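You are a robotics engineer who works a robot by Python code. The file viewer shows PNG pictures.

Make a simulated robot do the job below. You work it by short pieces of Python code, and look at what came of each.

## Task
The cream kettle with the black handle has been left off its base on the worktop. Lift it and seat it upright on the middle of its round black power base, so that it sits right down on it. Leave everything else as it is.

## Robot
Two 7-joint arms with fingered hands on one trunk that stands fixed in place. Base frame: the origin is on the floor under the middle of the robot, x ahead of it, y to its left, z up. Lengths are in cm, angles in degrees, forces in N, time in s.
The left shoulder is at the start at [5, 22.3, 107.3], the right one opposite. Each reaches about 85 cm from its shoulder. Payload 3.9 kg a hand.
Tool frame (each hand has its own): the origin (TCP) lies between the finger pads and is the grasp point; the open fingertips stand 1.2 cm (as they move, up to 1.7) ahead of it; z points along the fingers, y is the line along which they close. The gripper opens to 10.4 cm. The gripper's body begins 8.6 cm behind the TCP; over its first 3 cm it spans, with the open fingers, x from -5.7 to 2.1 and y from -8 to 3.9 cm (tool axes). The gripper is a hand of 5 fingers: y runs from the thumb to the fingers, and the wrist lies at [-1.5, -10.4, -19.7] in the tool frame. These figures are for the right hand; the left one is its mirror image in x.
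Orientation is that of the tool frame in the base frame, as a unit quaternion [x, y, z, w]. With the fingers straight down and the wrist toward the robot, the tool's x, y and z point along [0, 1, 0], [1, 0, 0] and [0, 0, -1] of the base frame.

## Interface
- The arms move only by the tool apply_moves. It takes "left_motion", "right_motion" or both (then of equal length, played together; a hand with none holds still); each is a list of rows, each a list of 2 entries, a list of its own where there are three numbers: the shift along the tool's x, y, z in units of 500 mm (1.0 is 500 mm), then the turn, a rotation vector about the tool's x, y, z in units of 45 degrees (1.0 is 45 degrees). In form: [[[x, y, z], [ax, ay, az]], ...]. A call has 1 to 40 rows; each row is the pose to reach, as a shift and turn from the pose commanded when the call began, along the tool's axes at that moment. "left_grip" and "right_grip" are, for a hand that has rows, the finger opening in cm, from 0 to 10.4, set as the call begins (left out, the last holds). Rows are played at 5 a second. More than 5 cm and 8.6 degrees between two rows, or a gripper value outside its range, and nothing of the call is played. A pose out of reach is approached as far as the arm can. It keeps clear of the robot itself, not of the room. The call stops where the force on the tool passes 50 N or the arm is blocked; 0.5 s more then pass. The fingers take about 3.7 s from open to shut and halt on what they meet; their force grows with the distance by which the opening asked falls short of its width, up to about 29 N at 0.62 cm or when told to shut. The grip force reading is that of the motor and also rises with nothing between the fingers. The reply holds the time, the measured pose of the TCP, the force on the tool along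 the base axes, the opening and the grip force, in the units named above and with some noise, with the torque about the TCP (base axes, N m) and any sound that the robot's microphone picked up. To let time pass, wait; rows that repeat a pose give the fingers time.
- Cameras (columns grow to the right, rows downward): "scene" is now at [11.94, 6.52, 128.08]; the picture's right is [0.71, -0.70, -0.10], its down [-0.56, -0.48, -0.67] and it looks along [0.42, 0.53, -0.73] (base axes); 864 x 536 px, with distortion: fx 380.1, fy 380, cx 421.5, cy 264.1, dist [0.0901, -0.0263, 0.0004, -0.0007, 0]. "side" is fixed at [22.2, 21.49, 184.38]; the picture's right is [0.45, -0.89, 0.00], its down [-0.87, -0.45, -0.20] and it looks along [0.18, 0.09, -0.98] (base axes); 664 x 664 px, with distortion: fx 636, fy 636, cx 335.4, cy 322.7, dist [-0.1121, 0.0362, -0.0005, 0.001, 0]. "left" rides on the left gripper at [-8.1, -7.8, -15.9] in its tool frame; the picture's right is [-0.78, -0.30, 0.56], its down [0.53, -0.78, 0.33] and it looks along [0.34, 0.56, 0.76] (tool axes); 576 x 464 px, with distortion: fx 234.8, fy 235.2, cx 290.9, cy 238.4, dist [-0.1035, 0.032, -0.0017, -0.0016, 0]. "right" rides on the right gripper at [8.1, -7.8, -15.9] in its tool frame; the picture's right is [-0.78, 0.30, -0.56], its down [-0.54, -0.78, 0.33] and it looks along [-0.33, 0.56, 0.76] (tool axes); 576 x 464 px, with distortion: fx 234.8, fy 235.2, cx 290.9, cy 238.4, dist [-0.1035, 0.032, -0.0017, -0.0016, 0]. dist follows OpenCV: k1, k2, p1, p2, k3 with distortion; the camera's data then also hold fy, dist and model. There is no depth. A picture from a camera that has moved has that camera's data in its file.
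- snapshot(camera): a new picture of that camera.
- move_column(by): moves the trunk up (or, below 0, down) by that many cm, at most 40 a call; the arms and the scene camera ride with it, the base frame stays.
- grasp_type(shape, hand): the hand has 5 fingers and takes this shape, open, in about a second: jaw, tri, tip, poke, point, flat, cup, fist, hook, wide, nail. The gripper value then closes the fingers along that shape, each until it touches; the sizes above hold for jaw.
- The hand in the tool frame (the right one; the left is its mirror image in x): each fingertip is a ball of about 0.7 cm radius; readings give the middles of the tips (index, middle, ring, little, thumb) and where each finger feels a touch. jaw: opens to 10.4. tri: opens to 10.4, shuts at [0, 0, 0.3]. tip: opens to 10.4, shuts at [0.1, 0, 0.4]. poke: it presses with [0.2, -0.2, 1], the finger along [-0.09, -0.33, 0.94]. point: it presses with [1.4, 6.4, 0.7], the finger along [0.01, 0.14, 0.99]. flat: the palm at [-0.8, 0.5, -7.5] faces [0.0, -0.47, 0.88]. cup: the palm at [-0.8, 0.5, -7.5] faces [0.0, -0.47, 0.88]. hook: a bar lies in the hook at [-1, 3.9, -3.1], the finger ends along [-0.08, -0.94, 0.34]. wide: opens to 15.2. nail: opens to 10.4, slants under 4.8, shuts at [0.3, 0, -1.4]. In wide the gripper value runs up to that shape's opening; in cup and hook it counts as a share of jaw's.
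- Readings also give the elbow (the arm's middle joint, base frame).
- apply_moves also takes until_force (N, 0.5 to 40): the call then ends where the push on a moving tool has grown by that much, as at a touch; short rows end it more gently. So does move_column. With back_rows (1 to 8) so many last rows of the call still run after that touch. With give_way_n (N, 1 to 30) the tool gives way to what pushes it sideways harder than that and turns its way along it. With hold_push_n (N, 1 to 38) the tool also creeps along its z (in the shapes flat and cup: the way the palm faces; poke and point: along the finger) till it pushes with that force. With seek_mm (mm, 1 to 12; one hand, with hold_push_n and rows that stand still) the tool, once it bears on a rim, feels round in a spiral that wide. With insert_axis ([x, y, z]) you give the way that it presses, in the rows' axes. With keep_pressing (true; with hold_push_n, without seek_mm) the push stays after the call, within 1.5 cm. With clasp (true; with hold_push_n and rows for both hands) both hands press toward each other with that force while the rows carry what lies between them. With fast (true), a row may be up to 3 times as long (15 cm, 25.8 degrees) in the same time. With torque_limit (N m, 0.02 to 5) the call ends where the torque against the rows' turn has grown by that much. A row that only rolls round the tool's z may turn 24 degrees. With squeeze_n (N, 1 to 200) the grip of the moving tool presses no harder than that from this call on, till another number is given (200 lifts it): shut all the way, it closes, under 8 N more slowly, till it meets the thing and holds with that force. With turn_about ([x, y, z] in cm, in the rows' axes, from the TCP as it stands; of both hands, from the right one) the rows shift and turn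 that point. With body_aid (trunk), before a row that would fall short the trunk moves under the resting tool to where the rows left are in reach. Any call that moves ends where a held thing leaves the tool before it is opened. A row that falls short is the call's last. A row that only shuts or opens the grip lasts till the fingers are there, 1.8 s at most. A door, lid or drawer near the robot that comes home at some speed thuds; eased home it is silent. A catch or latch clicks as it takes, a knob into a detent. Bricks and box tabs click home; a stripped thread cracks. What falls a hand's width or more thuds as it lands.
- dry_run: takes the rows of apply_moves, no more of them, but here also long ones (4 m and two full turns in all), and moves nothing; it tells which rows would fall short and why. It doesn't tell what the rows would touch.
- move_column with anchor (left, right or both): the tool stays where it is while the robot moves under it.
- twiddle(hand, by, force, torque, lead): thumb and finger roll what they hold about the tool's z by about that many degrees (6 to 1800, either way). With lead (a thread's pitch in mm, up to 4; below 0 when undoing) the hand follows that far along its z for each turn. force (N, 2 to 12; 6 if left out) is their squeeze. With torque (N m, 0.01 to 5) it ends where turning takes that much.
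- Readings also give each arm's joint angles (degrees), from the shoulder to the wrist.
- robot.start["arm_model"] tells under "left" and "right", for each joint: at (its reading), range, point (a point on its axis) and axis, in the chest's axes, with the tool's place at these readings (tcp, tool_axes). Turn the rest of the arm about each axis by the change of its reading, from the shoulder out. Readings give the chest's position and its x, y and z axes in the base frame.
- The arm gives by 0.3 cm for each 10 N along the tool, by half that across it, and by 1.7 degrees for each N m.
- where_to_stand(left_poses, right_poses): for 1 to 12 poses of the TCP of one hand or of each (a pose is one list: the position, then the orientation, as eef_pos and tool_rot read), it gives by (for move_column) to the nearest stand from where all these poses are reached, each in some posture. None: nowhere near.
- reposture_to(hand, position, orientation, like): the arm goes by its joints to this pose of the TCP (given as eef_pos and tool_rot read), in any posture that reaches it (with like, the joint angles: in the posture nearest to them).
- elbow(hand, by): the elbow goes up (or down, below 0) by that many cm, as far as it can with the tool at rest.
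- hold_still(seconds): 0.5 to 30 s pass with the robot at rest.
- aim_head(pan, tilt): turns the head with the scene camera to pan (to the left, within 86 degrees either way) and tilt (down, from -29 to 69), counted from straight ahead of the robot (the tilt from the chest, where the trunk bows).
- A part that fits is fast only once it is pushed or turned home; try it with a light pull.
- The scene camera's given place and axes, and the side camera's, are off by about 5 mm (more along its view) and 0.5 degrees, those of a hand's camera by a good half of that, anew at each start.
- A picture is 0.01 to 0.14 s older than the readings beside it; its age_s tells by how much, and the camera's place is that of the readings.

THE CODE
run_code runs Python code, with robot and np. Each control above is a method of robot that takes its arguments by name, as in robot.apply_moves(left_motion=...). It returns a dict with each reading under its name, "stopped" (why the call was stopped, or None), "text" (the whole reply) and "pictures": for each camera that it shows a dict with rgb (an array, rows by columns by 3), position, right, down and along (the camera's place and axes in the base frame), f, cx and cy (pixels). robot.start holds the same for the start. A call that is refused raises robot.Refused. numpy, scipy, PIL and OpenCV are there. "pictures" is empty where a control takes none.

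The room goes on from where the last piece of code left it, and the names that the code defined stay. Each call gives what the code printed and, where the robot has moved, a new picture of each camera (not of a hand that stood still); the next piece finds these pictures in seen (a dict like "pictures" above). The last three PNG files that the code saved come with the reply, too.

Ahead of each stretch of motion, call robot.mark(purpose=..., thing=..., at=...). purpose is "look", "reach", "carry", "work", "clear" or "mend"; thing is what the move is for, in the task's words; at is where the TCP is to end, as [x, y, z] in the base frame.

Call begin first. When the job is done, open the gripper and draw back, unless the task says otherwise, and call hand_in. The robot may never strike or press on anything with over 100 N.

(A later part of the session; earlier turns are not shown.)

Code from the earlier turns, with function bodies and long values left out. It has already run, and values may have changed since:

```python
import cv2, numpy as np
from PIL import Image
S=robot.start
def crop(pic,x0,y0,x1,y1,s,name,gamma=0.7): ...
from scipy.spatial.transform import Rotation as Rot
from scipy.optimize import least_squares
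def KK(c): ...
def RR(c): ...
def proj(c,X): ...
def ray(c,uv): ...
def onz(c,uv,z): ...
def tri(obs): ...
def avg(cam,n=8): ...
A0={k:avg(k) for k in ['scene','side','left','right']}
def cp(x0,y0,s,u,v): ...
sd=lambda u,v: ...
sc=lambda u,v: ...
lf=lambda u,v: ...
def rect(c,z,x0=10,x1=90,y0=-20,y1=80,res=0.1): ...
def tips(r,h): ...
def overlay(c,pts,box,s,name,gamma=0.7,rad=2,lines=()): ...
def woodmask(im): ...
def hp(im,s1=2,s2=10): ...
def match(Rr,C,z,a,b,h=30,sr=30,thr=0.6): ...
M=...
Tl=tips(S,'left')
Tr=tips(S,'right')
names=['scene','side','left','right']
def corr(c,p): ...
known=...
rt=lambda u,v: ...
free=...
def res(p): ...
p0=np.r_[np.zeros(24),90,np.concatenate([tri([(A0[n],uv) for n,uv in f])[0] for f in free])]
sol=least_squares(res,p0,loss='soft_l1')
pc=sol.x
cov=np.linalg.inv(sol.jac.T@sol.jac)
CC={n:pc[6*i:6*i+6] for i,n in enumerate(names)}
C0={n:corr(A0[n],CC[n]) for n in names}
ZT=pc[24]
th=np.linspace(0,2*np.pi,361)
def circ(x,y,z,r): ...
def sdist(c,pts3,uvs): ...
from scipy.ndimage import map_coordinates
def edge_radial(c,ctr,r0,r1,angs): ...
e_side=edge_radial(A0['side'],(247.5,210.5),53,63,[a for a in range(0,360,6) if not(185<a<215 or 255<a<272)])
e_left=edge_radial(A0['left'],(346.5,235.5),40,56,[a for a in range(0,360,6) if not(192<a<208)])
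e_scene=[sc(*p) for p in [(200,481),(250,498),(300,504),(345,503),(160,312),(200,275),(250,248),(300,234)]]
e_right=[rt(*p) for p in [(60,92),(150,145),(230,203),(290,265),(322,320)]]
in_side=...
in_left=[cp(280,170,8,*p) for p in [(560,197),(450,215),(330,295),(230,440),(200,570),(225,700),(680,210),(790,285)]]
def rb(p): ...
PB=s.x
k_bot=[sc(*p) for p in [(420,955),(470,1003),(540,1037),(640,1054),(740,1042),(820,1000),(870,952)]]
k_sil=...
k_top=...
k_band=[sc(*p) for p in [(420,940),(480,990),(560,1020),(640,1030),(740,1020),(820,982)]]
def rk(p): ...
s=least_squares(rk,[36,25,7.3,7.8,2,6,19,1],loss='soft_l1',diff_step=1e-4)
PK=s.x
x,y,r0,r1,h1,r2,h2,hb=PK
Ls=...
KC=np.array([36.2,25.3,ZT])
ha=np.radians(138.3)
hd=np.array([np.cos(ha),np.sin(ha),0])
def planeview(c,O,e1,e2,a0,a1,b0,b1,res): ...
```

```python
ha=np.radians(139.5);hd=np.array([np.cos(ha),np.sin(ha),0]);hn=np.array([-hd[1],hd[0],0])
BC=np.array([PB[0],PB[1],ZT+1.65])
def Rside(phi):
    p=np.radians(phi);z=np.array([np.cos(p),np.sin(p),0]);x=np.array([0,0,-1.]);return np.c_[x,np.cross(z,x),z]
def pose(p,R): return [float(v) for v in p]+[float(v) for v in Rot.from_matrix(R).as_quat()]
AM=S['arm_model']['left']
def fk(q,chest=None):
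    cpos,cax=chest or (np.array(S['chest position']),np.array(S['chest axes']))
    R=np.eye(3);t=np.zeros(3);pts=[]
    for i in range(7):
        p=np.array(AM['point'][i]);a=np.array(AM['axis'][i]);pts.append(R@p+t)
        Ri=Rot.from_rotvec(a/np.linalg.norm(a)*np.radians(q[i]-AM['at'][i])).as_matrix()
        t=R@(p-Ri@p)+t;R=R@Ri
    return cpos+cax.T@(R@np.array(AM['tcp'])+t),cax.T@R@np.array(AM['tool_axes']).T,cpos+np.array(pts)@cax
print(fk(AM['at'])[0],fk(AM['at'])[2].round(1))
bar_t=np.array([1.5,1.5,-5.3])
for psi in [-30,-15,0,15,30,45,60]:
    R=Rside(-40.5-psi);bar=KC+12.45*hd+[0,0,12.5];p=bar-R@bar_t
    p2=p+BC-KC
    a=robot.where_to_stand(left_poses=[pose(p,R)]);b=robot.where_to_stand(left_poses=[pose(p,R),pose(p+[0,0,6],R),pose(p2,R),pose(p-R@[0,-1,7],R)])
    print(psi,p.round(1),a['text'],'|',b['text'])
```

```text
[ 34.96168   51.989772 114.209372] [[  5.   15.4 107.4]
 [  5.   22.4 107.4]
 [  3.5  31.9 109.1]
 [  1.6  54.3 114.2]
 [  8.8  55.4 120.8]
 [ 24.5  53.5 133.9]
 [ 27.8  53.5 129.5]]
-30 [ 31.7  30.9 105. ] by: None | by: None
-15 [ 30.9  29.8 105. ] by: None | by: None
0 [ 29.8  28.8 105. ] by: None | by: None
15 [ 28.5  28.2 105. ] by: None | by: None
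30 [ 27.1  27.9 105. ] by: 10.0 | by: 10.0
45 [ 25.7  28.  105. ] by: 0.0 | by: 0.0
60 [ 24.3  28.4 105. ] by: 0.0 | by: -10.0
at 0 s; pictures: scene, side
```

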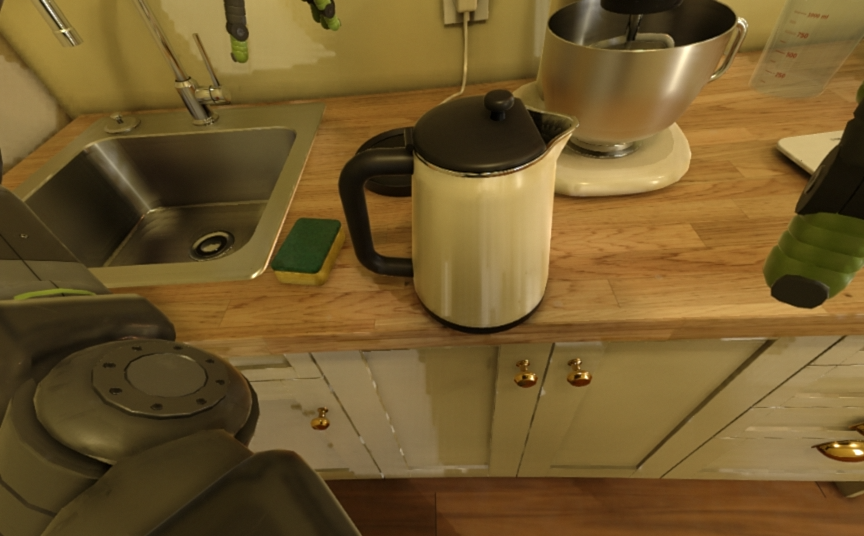

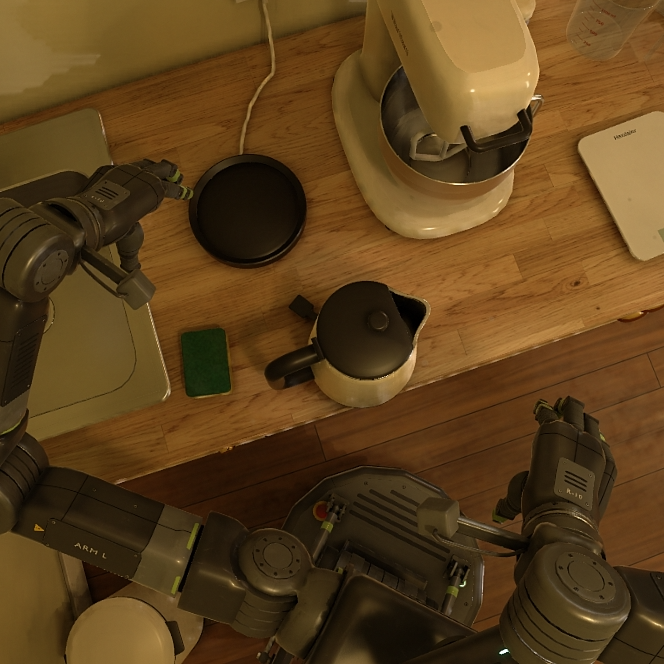

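```python
lo,hi=np.array(AM['range']).T
_P=np.array(AM['point']);_A=np.array(AM['axis']);_A/=np.linalg.norm(_A,axis=1,keepdims=True);_at=np.array(AM['at'])
_K=[np.array([[0,-a[2],a[1]],[a[2],0,-a[0]],[-a[1],a[0],0]]) for a in _A];_K2=[k@k for k in _K]
CH0=(np.array(S['chest position']),np.array(S['chest axes']))
def fk(q,chest=None):
    cpos,cax=chest or CH0
    R=np.eye(3);t=np.zeros(3);pts=[];d=np.radians(np.array(q)-_at)
    for i in range(7):
        p=_P[i];pts.append(R@p+t)
        Ri=np.eye(3)+np.sin(d[i])*_K[i]+(1-np.cos(d[i]))*_K2[i]
        t=R@(p-Ri@p)+t;R=R@Ri
    return cpos+cax.T@(R@np.array(AM['tcp'])+t),cax.T@R@np.array(AM['tool_axes']).T,cpos+np.array(pts)@cax
def ik(p,R,q0,chest=None,w=0.002):
    def f(q):
        a,b,_=fk(q,chest);return np.r_[a-p,20*(b-R).ravel(),w*(q-q0)]
    s=least_squares(f,np.clip(q0,lo+.1,hi-.1),bounds=(lo,hi),max_nfev=60);return s.x,np.linalg.norm(s.fun[:12])
rng=np.random.default_rng(0)
for dz in [0,10,19]:
  ch=(CH0[0]+[0,0,dz],CH0[1])
  for psi in [0,15,30,45]:
    R=Rside(-40.5-psi);bar=KC+12.45*hd+[0,0,12.5];p=bar-R@bar_t
    sols=[]
    for k in range(14):
        q,e=ik(p,R,_at if k==0 else rng.uniform(lo,hi),ch)
        if e<.2: sols.append(q)
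    print(dz,psi,'wrist',(p+R@[1.5,-10.4,-19.7]).round(1),len(sols))
    for q in sols[:5]: print('    ',q.round(0),fk(q,ch)[2][3].round(0))
```

```text
0 0 wrist [  8.1  33.7 103.5] 0
0 15 wrist [  8.8  38.5 103.5] 0
0 30 wrist [ 10.7  43.  103.5] 0
0 45 wrist [ 13.7  46.8 103.5] 13
     [ -4.  23.  67. 138. 122. -84.  59.] [-0. 37. 79.]
     [170.  31. 114. 138.  62.  98.  94.] [ 14.  41. 133.]
     [ -37.   36.   68.  138.  -41.   58. -144.] [-13.  43.  89.]
     [  80.  133.  -93.  138. -164.  -46.  -27.] [-15.  48. 114.]
     [ 44. 135. -79. 138.  42.  59. 123.] [ -8.  47. 125.]
10 0 wrist [  8.1  33.7 103.5] 0
10 15 wrist [  8.8  38.5 103.5] 0
10 30 wrist [ 10.7  43.  103.5] 13
     [-22.   5.  59. 140. 112. -72.  34.] [-10.  27.  89.]
     [ -12.  124.  -64.  140. -108.  -82. -107.] [ 11.  51. 133.]
     [ 16. 119. -81. 140.  66.  67.  79.] [  3.  52. 131.]
     [  96.  133. -126.  140. -161.  -31.  -53.] [-16.  48. 117.]
     [   7.  120.  -75.  140. -112.  -71. -103.] [  6.  52. 132.]
10 45 wrist [ 13.7  46.8 103.5] 14
     [-21.  15.  56. 132. 122. -80.  31.] [-9. 32. 90.]
     [-66.  45.  52. 132. -15.  46. 165.] [-16.  47. 110.]
     [ 170.   55.  119.  132. -121.  -80.  -94.] [ 11.  50. 133.]
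     [ 114.  135. -128.  132.  164.  -46.  -15.] [-16.  47. 110.]
     [-65.  44.  52. 132. 163. -47. -14.] [-16.  46. 110.]
19 0 wrist [  8.1  33.7 103.5] 10
     [-11.  90. -64. 139.  93.  83.  41.] [  5.  55. 125.]
     [138.  89. 147. 139.  94.  83.  41.] [  6.  55. 125.]
     [ -8.  90. -67. 139.  93.  83.  41.] [  5.  55. 125.]
     [-28. -23.  47. 139.  95. -52.  11.] [-12.  11. 101.]
     [-49.   7.  25. 139. -49.  15. 164.] [-21.  27. 107.]
19 15 wrist [  8.8  38.5 103.5] 8
     [  2.  97. -76. 134.  81.  74.  56.] [  6.  55. 129.]
     [ -24.  -14.   52.  134.  -78.   66. -166.] [-11.  16.  99.]
     [ -8. -23.  67. 134.  95. -86.  17.] [-3. 11. 96.]
     [  56.   99. -125.  134.   78.   66.   57.] [  2.  55. 128.]
     [ -18.  -18.   58.  134.  -81.   74. -164.] [-8. 14. 97.]
19 30 wrist [ 10.7  43.  103.5] 12
     [ 170.   78.  117.  128. -112.  -71. -110.] [  7.  55. 131.]
     [  96.  116. -147.  128. -140.  -43.  -86.] [ -8.  52. 125.]
     [ -22.   -4.   53.  128.  -71.   78. -164.] [-10.  22.  97.]
     [  34.  101. -101.  128. -118.  -62. -105.] [  3.  55. 130.]
     [ -26.   -1.   50.  128.  -69.   73. -166.] [-12.  24.  98.]
19 45 wrist [ 13.7  46.8 103.5] 11
     [ 135.  147. -145.  121.  143.  -57.  -10.] [-16.  41. 109.]
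     [ 127.  138. -147.  121.  156.  -51.  -23.] [-15.  45. 114.]
     [ -28.  108.  -45.  121. -123.  -75.  -99.] [ 11.  54. 133.]
     [  77.  106. -129.  121.   32.   54.  104.] [ -3.  54. 128.]
     [ -35.  111.  -41.  121. -121.  -78. -101.] [ 13.  53. 133.]
at 0 s; pictures: none, as the robot has not moved
```

```python
for hz in [11.5,13.5]:
  for psi in [15,20,25,30,35,40]:
    R=Rside(-40.5-psi);bar=KC+12.45*hd+[0,0,hz];p=bar-R@bar_t
    a=robot.where_to_stand(left_poses=[pose(p,R)]);b=robot.where_to_stand(left_poses=[pose(p,R),pose(p+[2,3,5],R),pose(p-R@[0,-2,7],R)])
    print(hz,psi,p.round(1),a['text'],'|',b['text'])
from scipy.spatial.transform import Slerp
def rows_from(p0,R0,poses):
    return [[(R0.T@(np.array(p)-p0)/50).tolist(),(np.degrees(Rot.from_matrix(R0.T@R).as_rotvec())/45).tolist()] for p,R in poses]
def line(p0,R0,p1,R1,n):
    s=Slerp([0,1],Rot.from_matrix([R0,R1]));return [(p0+(p1-p0)*t,s(t).as_matrix()) for t in np.linspace(0,1,n+1)[1:]]
pS=np.array(S['left_eef_pos']);RS=Rot.from_quat(S['left_tool_rot']).as_matrix()
for psi in [15,30,45]:
    R=Rside(-40.5-psi);p=KC+12.45*hd+[0,0,12.5]-R@bar_t
    d=robot.dry_run(left_motion=rows_from(pS,RS,line(pS,RS,p,R,24)));print(psi,d['text'])
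print(d.keys())
```

```text
11.5 15 [ 28.5  28.2 104. ] by: 10.0 | by: 10.0
11.5 20 [ 28.  28. 104.] by: 10.0 | by: 10.0
11.5 25 [ 27.6  27.9 104. ] by: 10.0 | by: 10.0
11.5 30 [ 27.1  27.9 104. ] by: 10.0 | by: 10.0
11.5 35 [ 26.6  27.9 104. ] by: 0.0 | by: 0.0
11.5 40 [ 26.1  27.9 104. ] by: 0.0 | by: 0.0
13.5 15 [ 28.5  28.2 106. ] by: None | by: None
13.5 20 [ 28.  28. 106.] by: 10.0 | by: 10.0
13.5 25 [ 27.6  27.9 106. ] by: 10.0 | by: 10.0
13.5 30 [ 27.1  27.9 106. ] by: 10.0 | by: 10.0
13.5 35 [ 26.6  27.9 106. ] by: -10.0 | by: -10.0
13.5 40 [ 26.1  27.9 106. ] by: 0.0 | by: 0.0
15 left hand would fall short: row 20, 21, 22, 23, 24 (row 20: joint 4 at its end (1 is at the shoulder); short by 0.9 cm and 3.0 degrees; the last pose is in reach with the trunk moved by 15.0 cm; with body_aid the robot looks for a place from which the rows are in reach)
left fingertips at the last pose, as now bent (base frame): [[33.5, 31.1, 105.7], [33.6, 31.1, 104.0], [33.5, 31.5, 102.3], [32.2, 32.9, 100.8], [23.8, 24.6, 105.0]]
30 left hand would fall short: row 23, 24 (row 23: joint 4 at its end (1 is at the shoulder); short by 0.6 cm and 2.0 degrees; the last pose is in reach with the trunk moved by 5.0 cm; with body_aid the robot looks for a place from which the rows are in reach)
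left fingertips at the last pose, as now bent (base frame): [[32.7, 29.4, 105.6], [32.8, 29.4, 103.9], [32.8, 29.8, 102.2], [31.9, 31.5, 100.7], [21.6, 25.6, 105.0]]
45 every row is in reach
left fingertips at the last pose, as now bent (base frame): [[31.5, 28.0, 105.6], [31.6, 28.0, 103.9], [31.7, 28.4, 102.2], [31.2, 30.2, 100.7], [19.8, 27.2, 105.0]]
dict_keys(['stopped', 'text', 'every row is in reach', 'left fingertips at the last pose, as now bent (base frame)', 'pictures'])
at 0 s; pictures: scene, side
```

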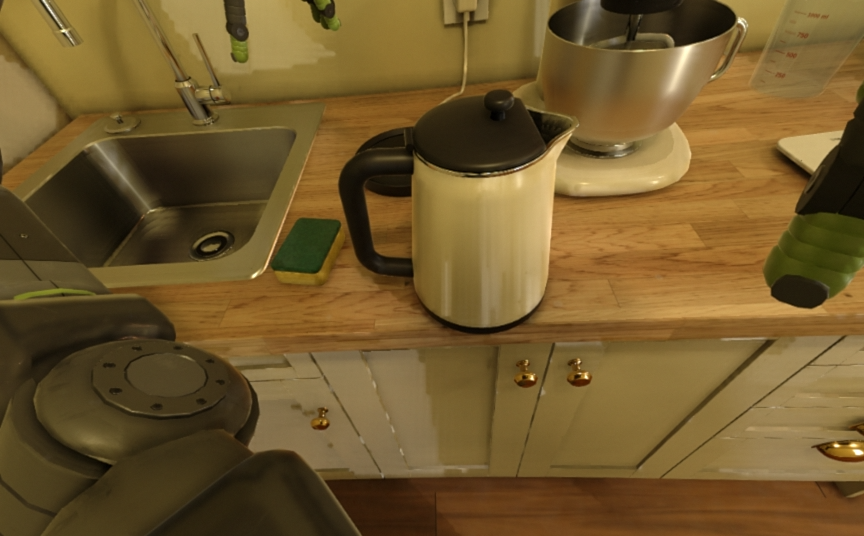

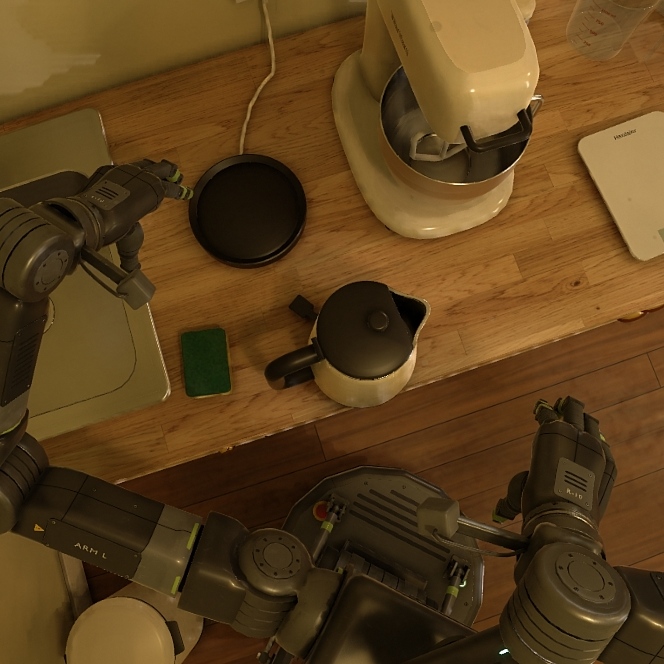

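```python
robot.mark(purpose="reach",thing="cream kettle's black handle",at=[float(v) for v in pS])
r=robot.move_column(by=18,anchor='left');print(r['text'])
r=robot.grasp_type(shape='hook',hand='left');print(r['text'])
```

```text
clock: 3.3
left_eef_pos: [34.94, 52.15, 113.86]
left_tool_rot: [0.707, 0.708, -0.001, 0.0]
left_wrist_force: [0.2, 0.5, -0.7]
left_wrist_torque: [0.02, 0.04, -0.02]
left_grip_width: 10.38
left_finger_force: 0.1
left_shape: jaw
left_fingertips: [[-0.63, 5.72, 0.34], [1.12, 5.87, 0.36], [2.86, 6.04, 0.08], [4.37, 5.75, -1.85], [-0.09, -5.93, 0.13]]
left_joint angles: [58.6, 108.1, -53.1, 109.5, 97.5, -56.3, 5.8]
left_elbow: [-5.7, 53.93, 131.91]
right_eef_pos: [29.79, 4.5, 136.9]
right_tool_rot: [0.706, 0.708, 0.0, 0.001]
right_wrist_force: [-0.4, -0.8, 0.3]
right_wrist_torque: [0.04, -0.01, -0.01]
right_grip_width: 10.35
right_finger_force: 0.1
right_shape: jaw
right_fingertips: [[0.56, 5.81, 0.27], [-1.06, 5.9, 0.35], [-2.82, 5.86, 0.06], [-4.23, 5.71, -1.97], [-0.06, -5.88, 0.18]]
right_joint angles: [129.4, 8.6, -68.0, 100.1, -83.5, 111.5, -86.9]
right_elbow: [25.62, -25.29, 147.51]
trunk travel left (down, up): [-37.5, 1.7]
chest position: [-3.01, 0.43, 126.08]
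chest axes: [[1.0, 0.0, -0.0013], [0.0, 1.0, -0.0024], [0.0013, 0.0024, 1.0]]
head pan, tilt: [45.9, 41.7]
clock: 4.9
left_eef_pos: [34.94, 52.14, 113.92]
left_tool_rot: [0.707, 0.707, -0.001, 0.0]
left_wrist_force: [-0.6, 1.1, 0.3]
left_wrist_torque: [0.01, 0.02, 0.02]
left_grip_width: 3.98
left_finger_force: 0.1
left_shape: hook
left_fingertips: [[-0.82, 3.4, -1.53], [1.09, 3.78, -0.99], [3.01, 3.43, -1.35], [4.86, 2.63, -2.76], [-4.96, 4.91, -4.37]]
left_joint angles: [58.6, 108.1, -53.0, 109.5, 97.5, -56.3, 5.8]
left_elbow: [-5.7, 53.93, 131.91]
right_eef_pos: [29.79, 4.51, 136.99]
right_tool_rot: [0.706, 0.708, 0.0, 0.001]
right_wrist_force: [0.3, -0.4, -0.4]
right_wrist_torque: [0.0, 0.0, 0.03]
right_grip_width: 10.35
right_finger_force: 0.0
right_shape: jaw
right_fingertips: [[0.56, 5.81, 0.27], [-1.06, 5.9, 0.35], [-2.82, 5.86, 0.06], [-4.23, 5.71, -1.97], [-0.06, -5.88, 0.18]]
right_joint angles: [129.5, 8.6, -67.9, 100.0, -83.4, 111.5, -87.0]
right_elbow: [25.62, -25.29, 147.51]
trunk travel left (down, up): [-37.5, 1.7]
chest position: [-3.02, 0.42, 126.07]
chest axes: [[1.0, 0.0, -0.0012], [0.0, 1.0, -0.0024], [0.0012, 0.0024, 1.0]]
head pan, tilt: [45.9, 41.7]
at 5 s; pictures: scene, right, left, side
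```

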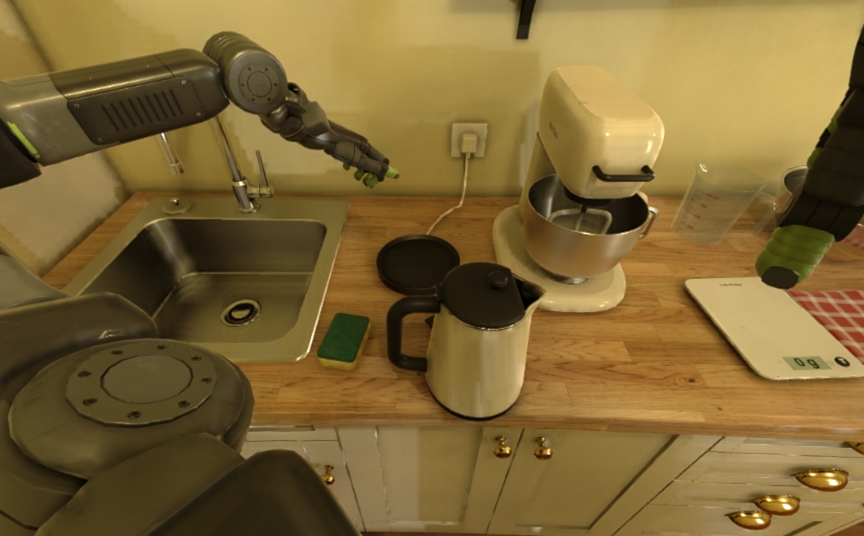

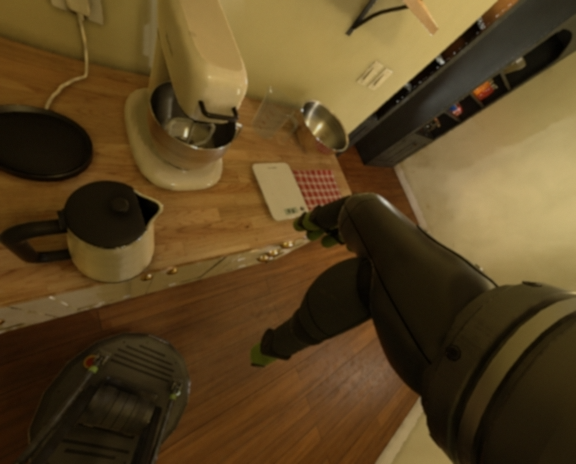

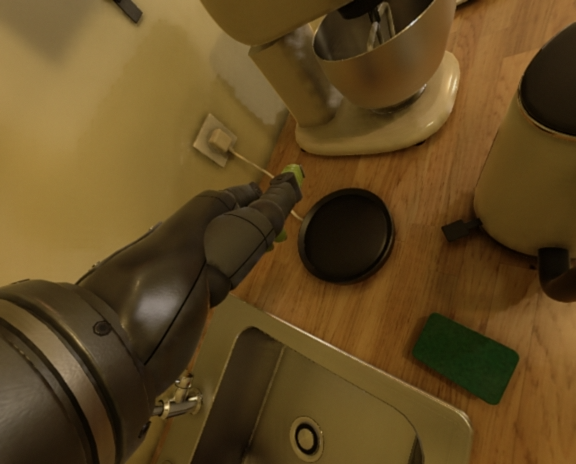

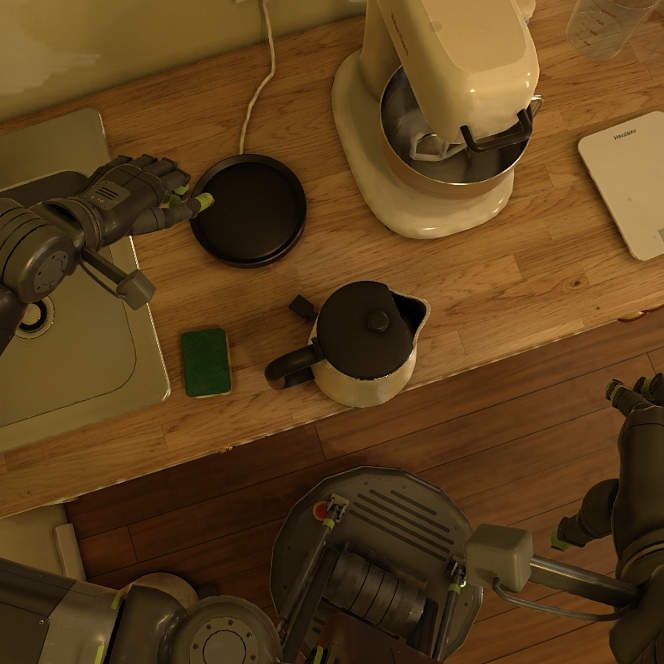

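```python
r1=r
A1={k:avg(k) for k in names};C1={k:corr(A1[k],CC[k]) for k in names}
CH1=(np.array(r['chest position']),np.array(r['chest axes']))
def cur(r): return np.array(r['left_eef_pos']),Rot.from_quat(r['left_tool_rot']).as_matrix()
p1,R1=cur(r)
tw=lambda t,p=None,R=None:(p1 if p is None else p)+np.atleast_2d(t)@(R1 if R is None else R).T
L=[tw([[-3,3.9,-3.1],[6,3.9,-3.1]]),tw([[-2,.5-.88*4,-7.5-.47*4],[-2,.5+.88*3,-7.5+.47*3],[5,.5+.88*3,-7.5+.47*3],[5,.5-.88*4,-7.5-.47*4],[-2,.5-.88*4,-7.5-.47*4]])]
a=overlay(C1['scene'],tips(r,'left'),(270,90,410,200),8,None,.5,3,L)
b=overlay(C1['side'],tips(r,'left'),(80,140,220,250),8,None,.5,3,L)
Image.fromarray(np.vstack([a,b])).save('a.png')
overlay(C1['left'],tips(r,'left'),(130,140,330,340),6,'b.png',.5,3,L)
hprof=np.array([(6,17.9),(9.5,18.0),(11,17.6),(12,16.6),(12.25,15),(12.7,7),(12.5,5.6),(11.5,4.5),(10,4.1),(7.7,3.7)])
def kmodel(c=KC,Rk=np.eye(3)):
    Ls=[circ(0,0,0,7.66),circ(0,0,2.9,7.9),circ(0,0,19.46,6.0),hprof[:,:1]*hd+hprof[:,1:]*np.array([0,0,1.])]
    return [c+l@Rk.T for l in Ls]
bl=[circ(PB[0],PB[1],ZT+PB[3],PB[2]),circ(PB[0],PB[1],ZT+PB[5],PB[4])]
a=overlay(C1['scene'],[],(360,225,560,425),5,None,.6,3,kmodel()+bl);b=overlay(C1['right'],[],(0,90,200,290),5,None,.6,3,kmodel()+bl)
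Image.fromarray(np.hstack([a,b])).save('c.png')
```

```text
at 5 s; pictures: a.png, b.png, c.png
```

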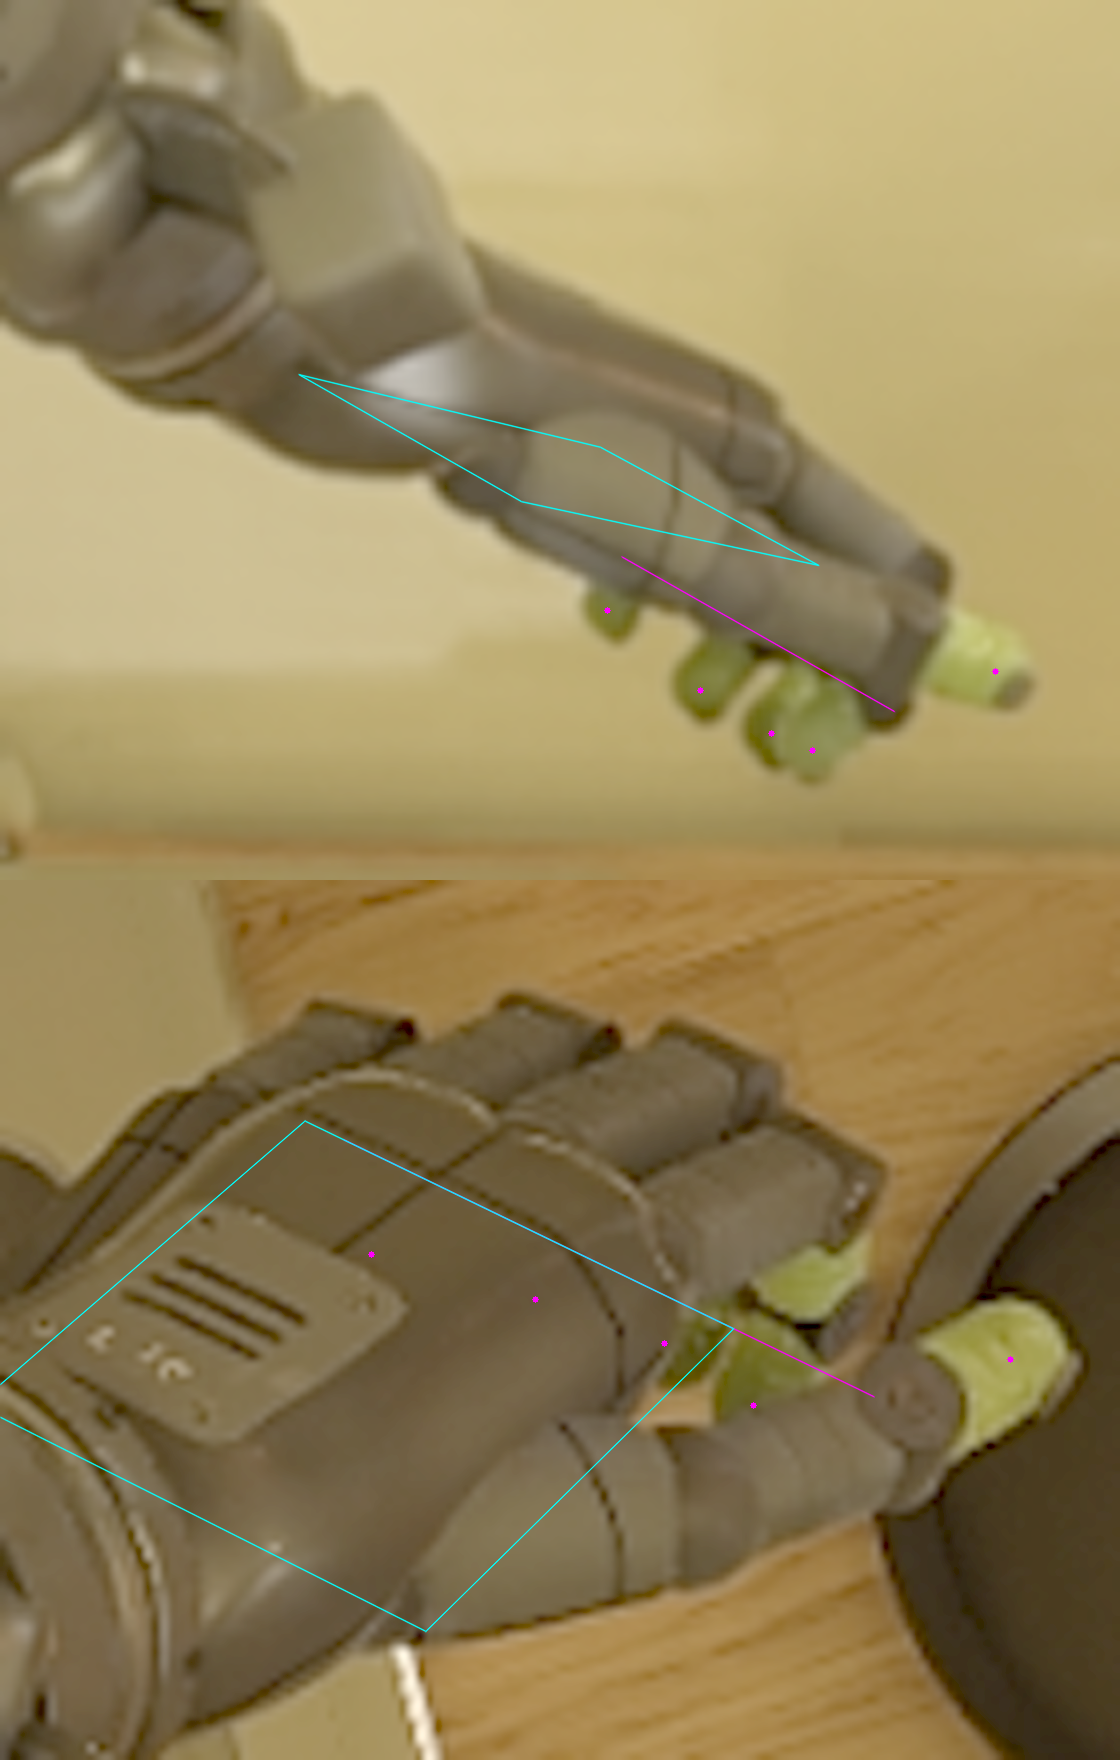

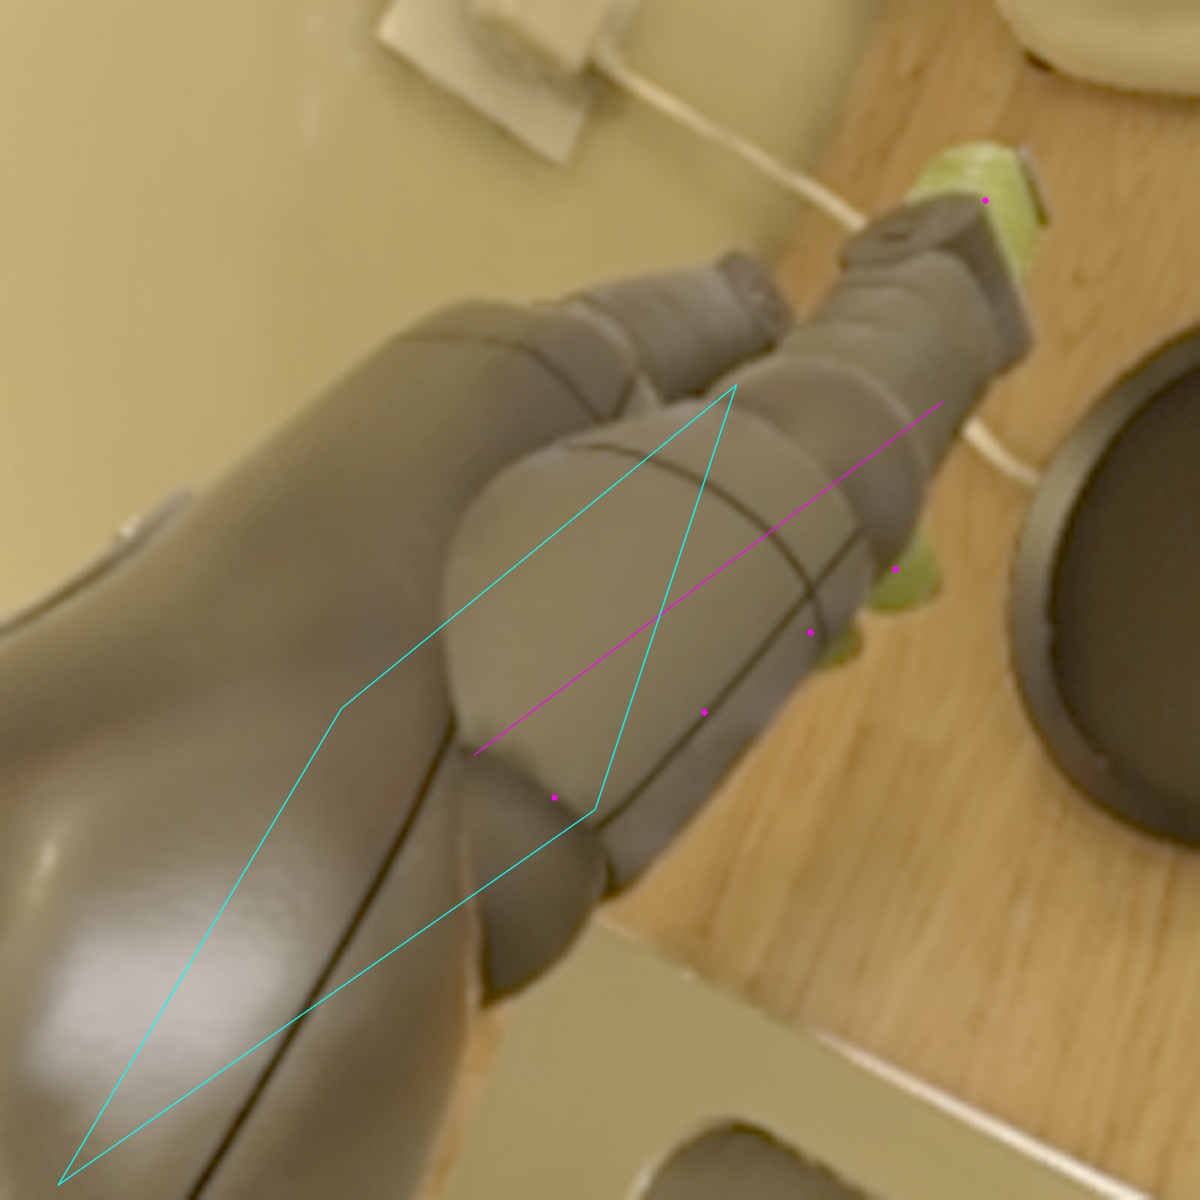

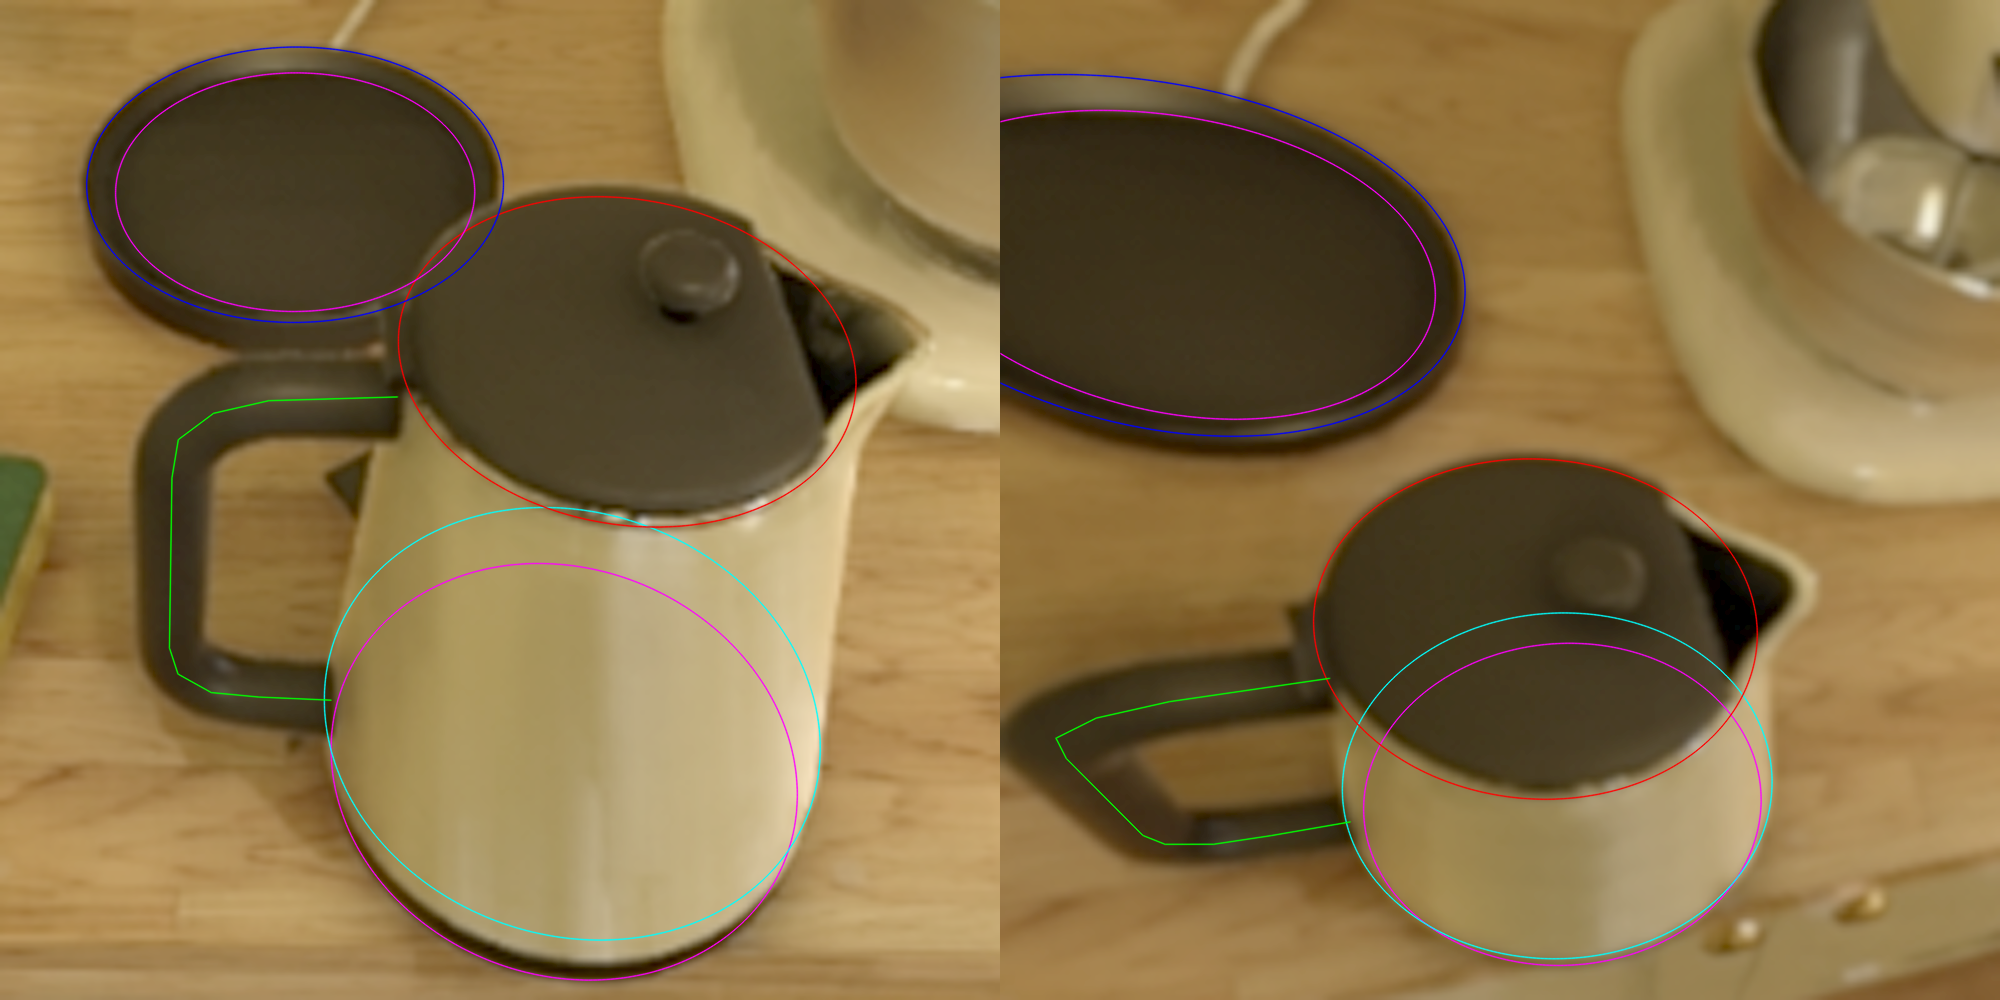

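```python
f1=lambda u,v:cp(270,90,8,u,v);f2=lambda u,v:cp(80,140,8,u,v-880);f3=lambda u,v:cp(130,140,6,u,v)
HP={}
for nm,a,b,c in [('thIP',(905,655),(905,1425),(935,285)),('thMCP',(725,570),(715,1505),(820,465)),('thMid',(590,500),(540,1530),(650,610)),('iPIP',(918,580),(835,1185),(745,300)),('iMCP',(760,455),(640,1260),(565,365))]:
    X,e=tri([(C1['scene'],f1(*a)),(C1['side'],f2(*b)),(C1['left'],f3(*c))]);t=R1.T@(X-p1);HP[nm]=t;print(nm,t.round(2),'over palm',round((t[1]-.5)*-.47+(t[2]+7.5)*.88,2),e)
Image.fromarray(np.hstack([planeview(C1['scene'],KC,hd,np.array([0,0,1.]),4,16,0,22,.025),planeview(C0['scene'],KC,hd,np.array([0,0,1.]),4,16,0,22,.025),planeview(C1['right'],KC,hd,np.array([0,0,1.]),4,16,0,22,.025)])).save('a.png')
overlay(C1['side'],[],(255,325,335,405),12,'b.png',.5,3,kmodel());
overlay(C1['right'],[],(230,170,480,400),5,'c.png',.45);
```

```text
thIP [-4.37  3.24 -5.17] over palm 0.76 [array([ 0.1, -0.5]), array([-0.5, -0.7]), array([2.3, 0.6])]
thMCP [-3.39  0.32 -7.37] over palm 0.2 [array([1.6, 0.7]), array([-3. ,  0.9]), array([-0.2, -2.3])]
thMid [-2.3  -1.39 -8.92] over palm -0.36 [array([2.8, 0.4]), array([-2.4,  1.9]), array([-2.7,  0.9])]
iPIP [-1.56  5.95 -4.65] over palm -0.05 [array([ 0.4, -0.1]), array([-0.1,  0.4]), array([-0.4,  0.4])]
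iMCP [-1.24  2.81 -8.06] over palm -1.58 [array([1.1, 0.4]), array([-0.7,  0.8]), array([-1.9,  0.1])]
at 5 s; pictures: a.png, b.png, c.png
```

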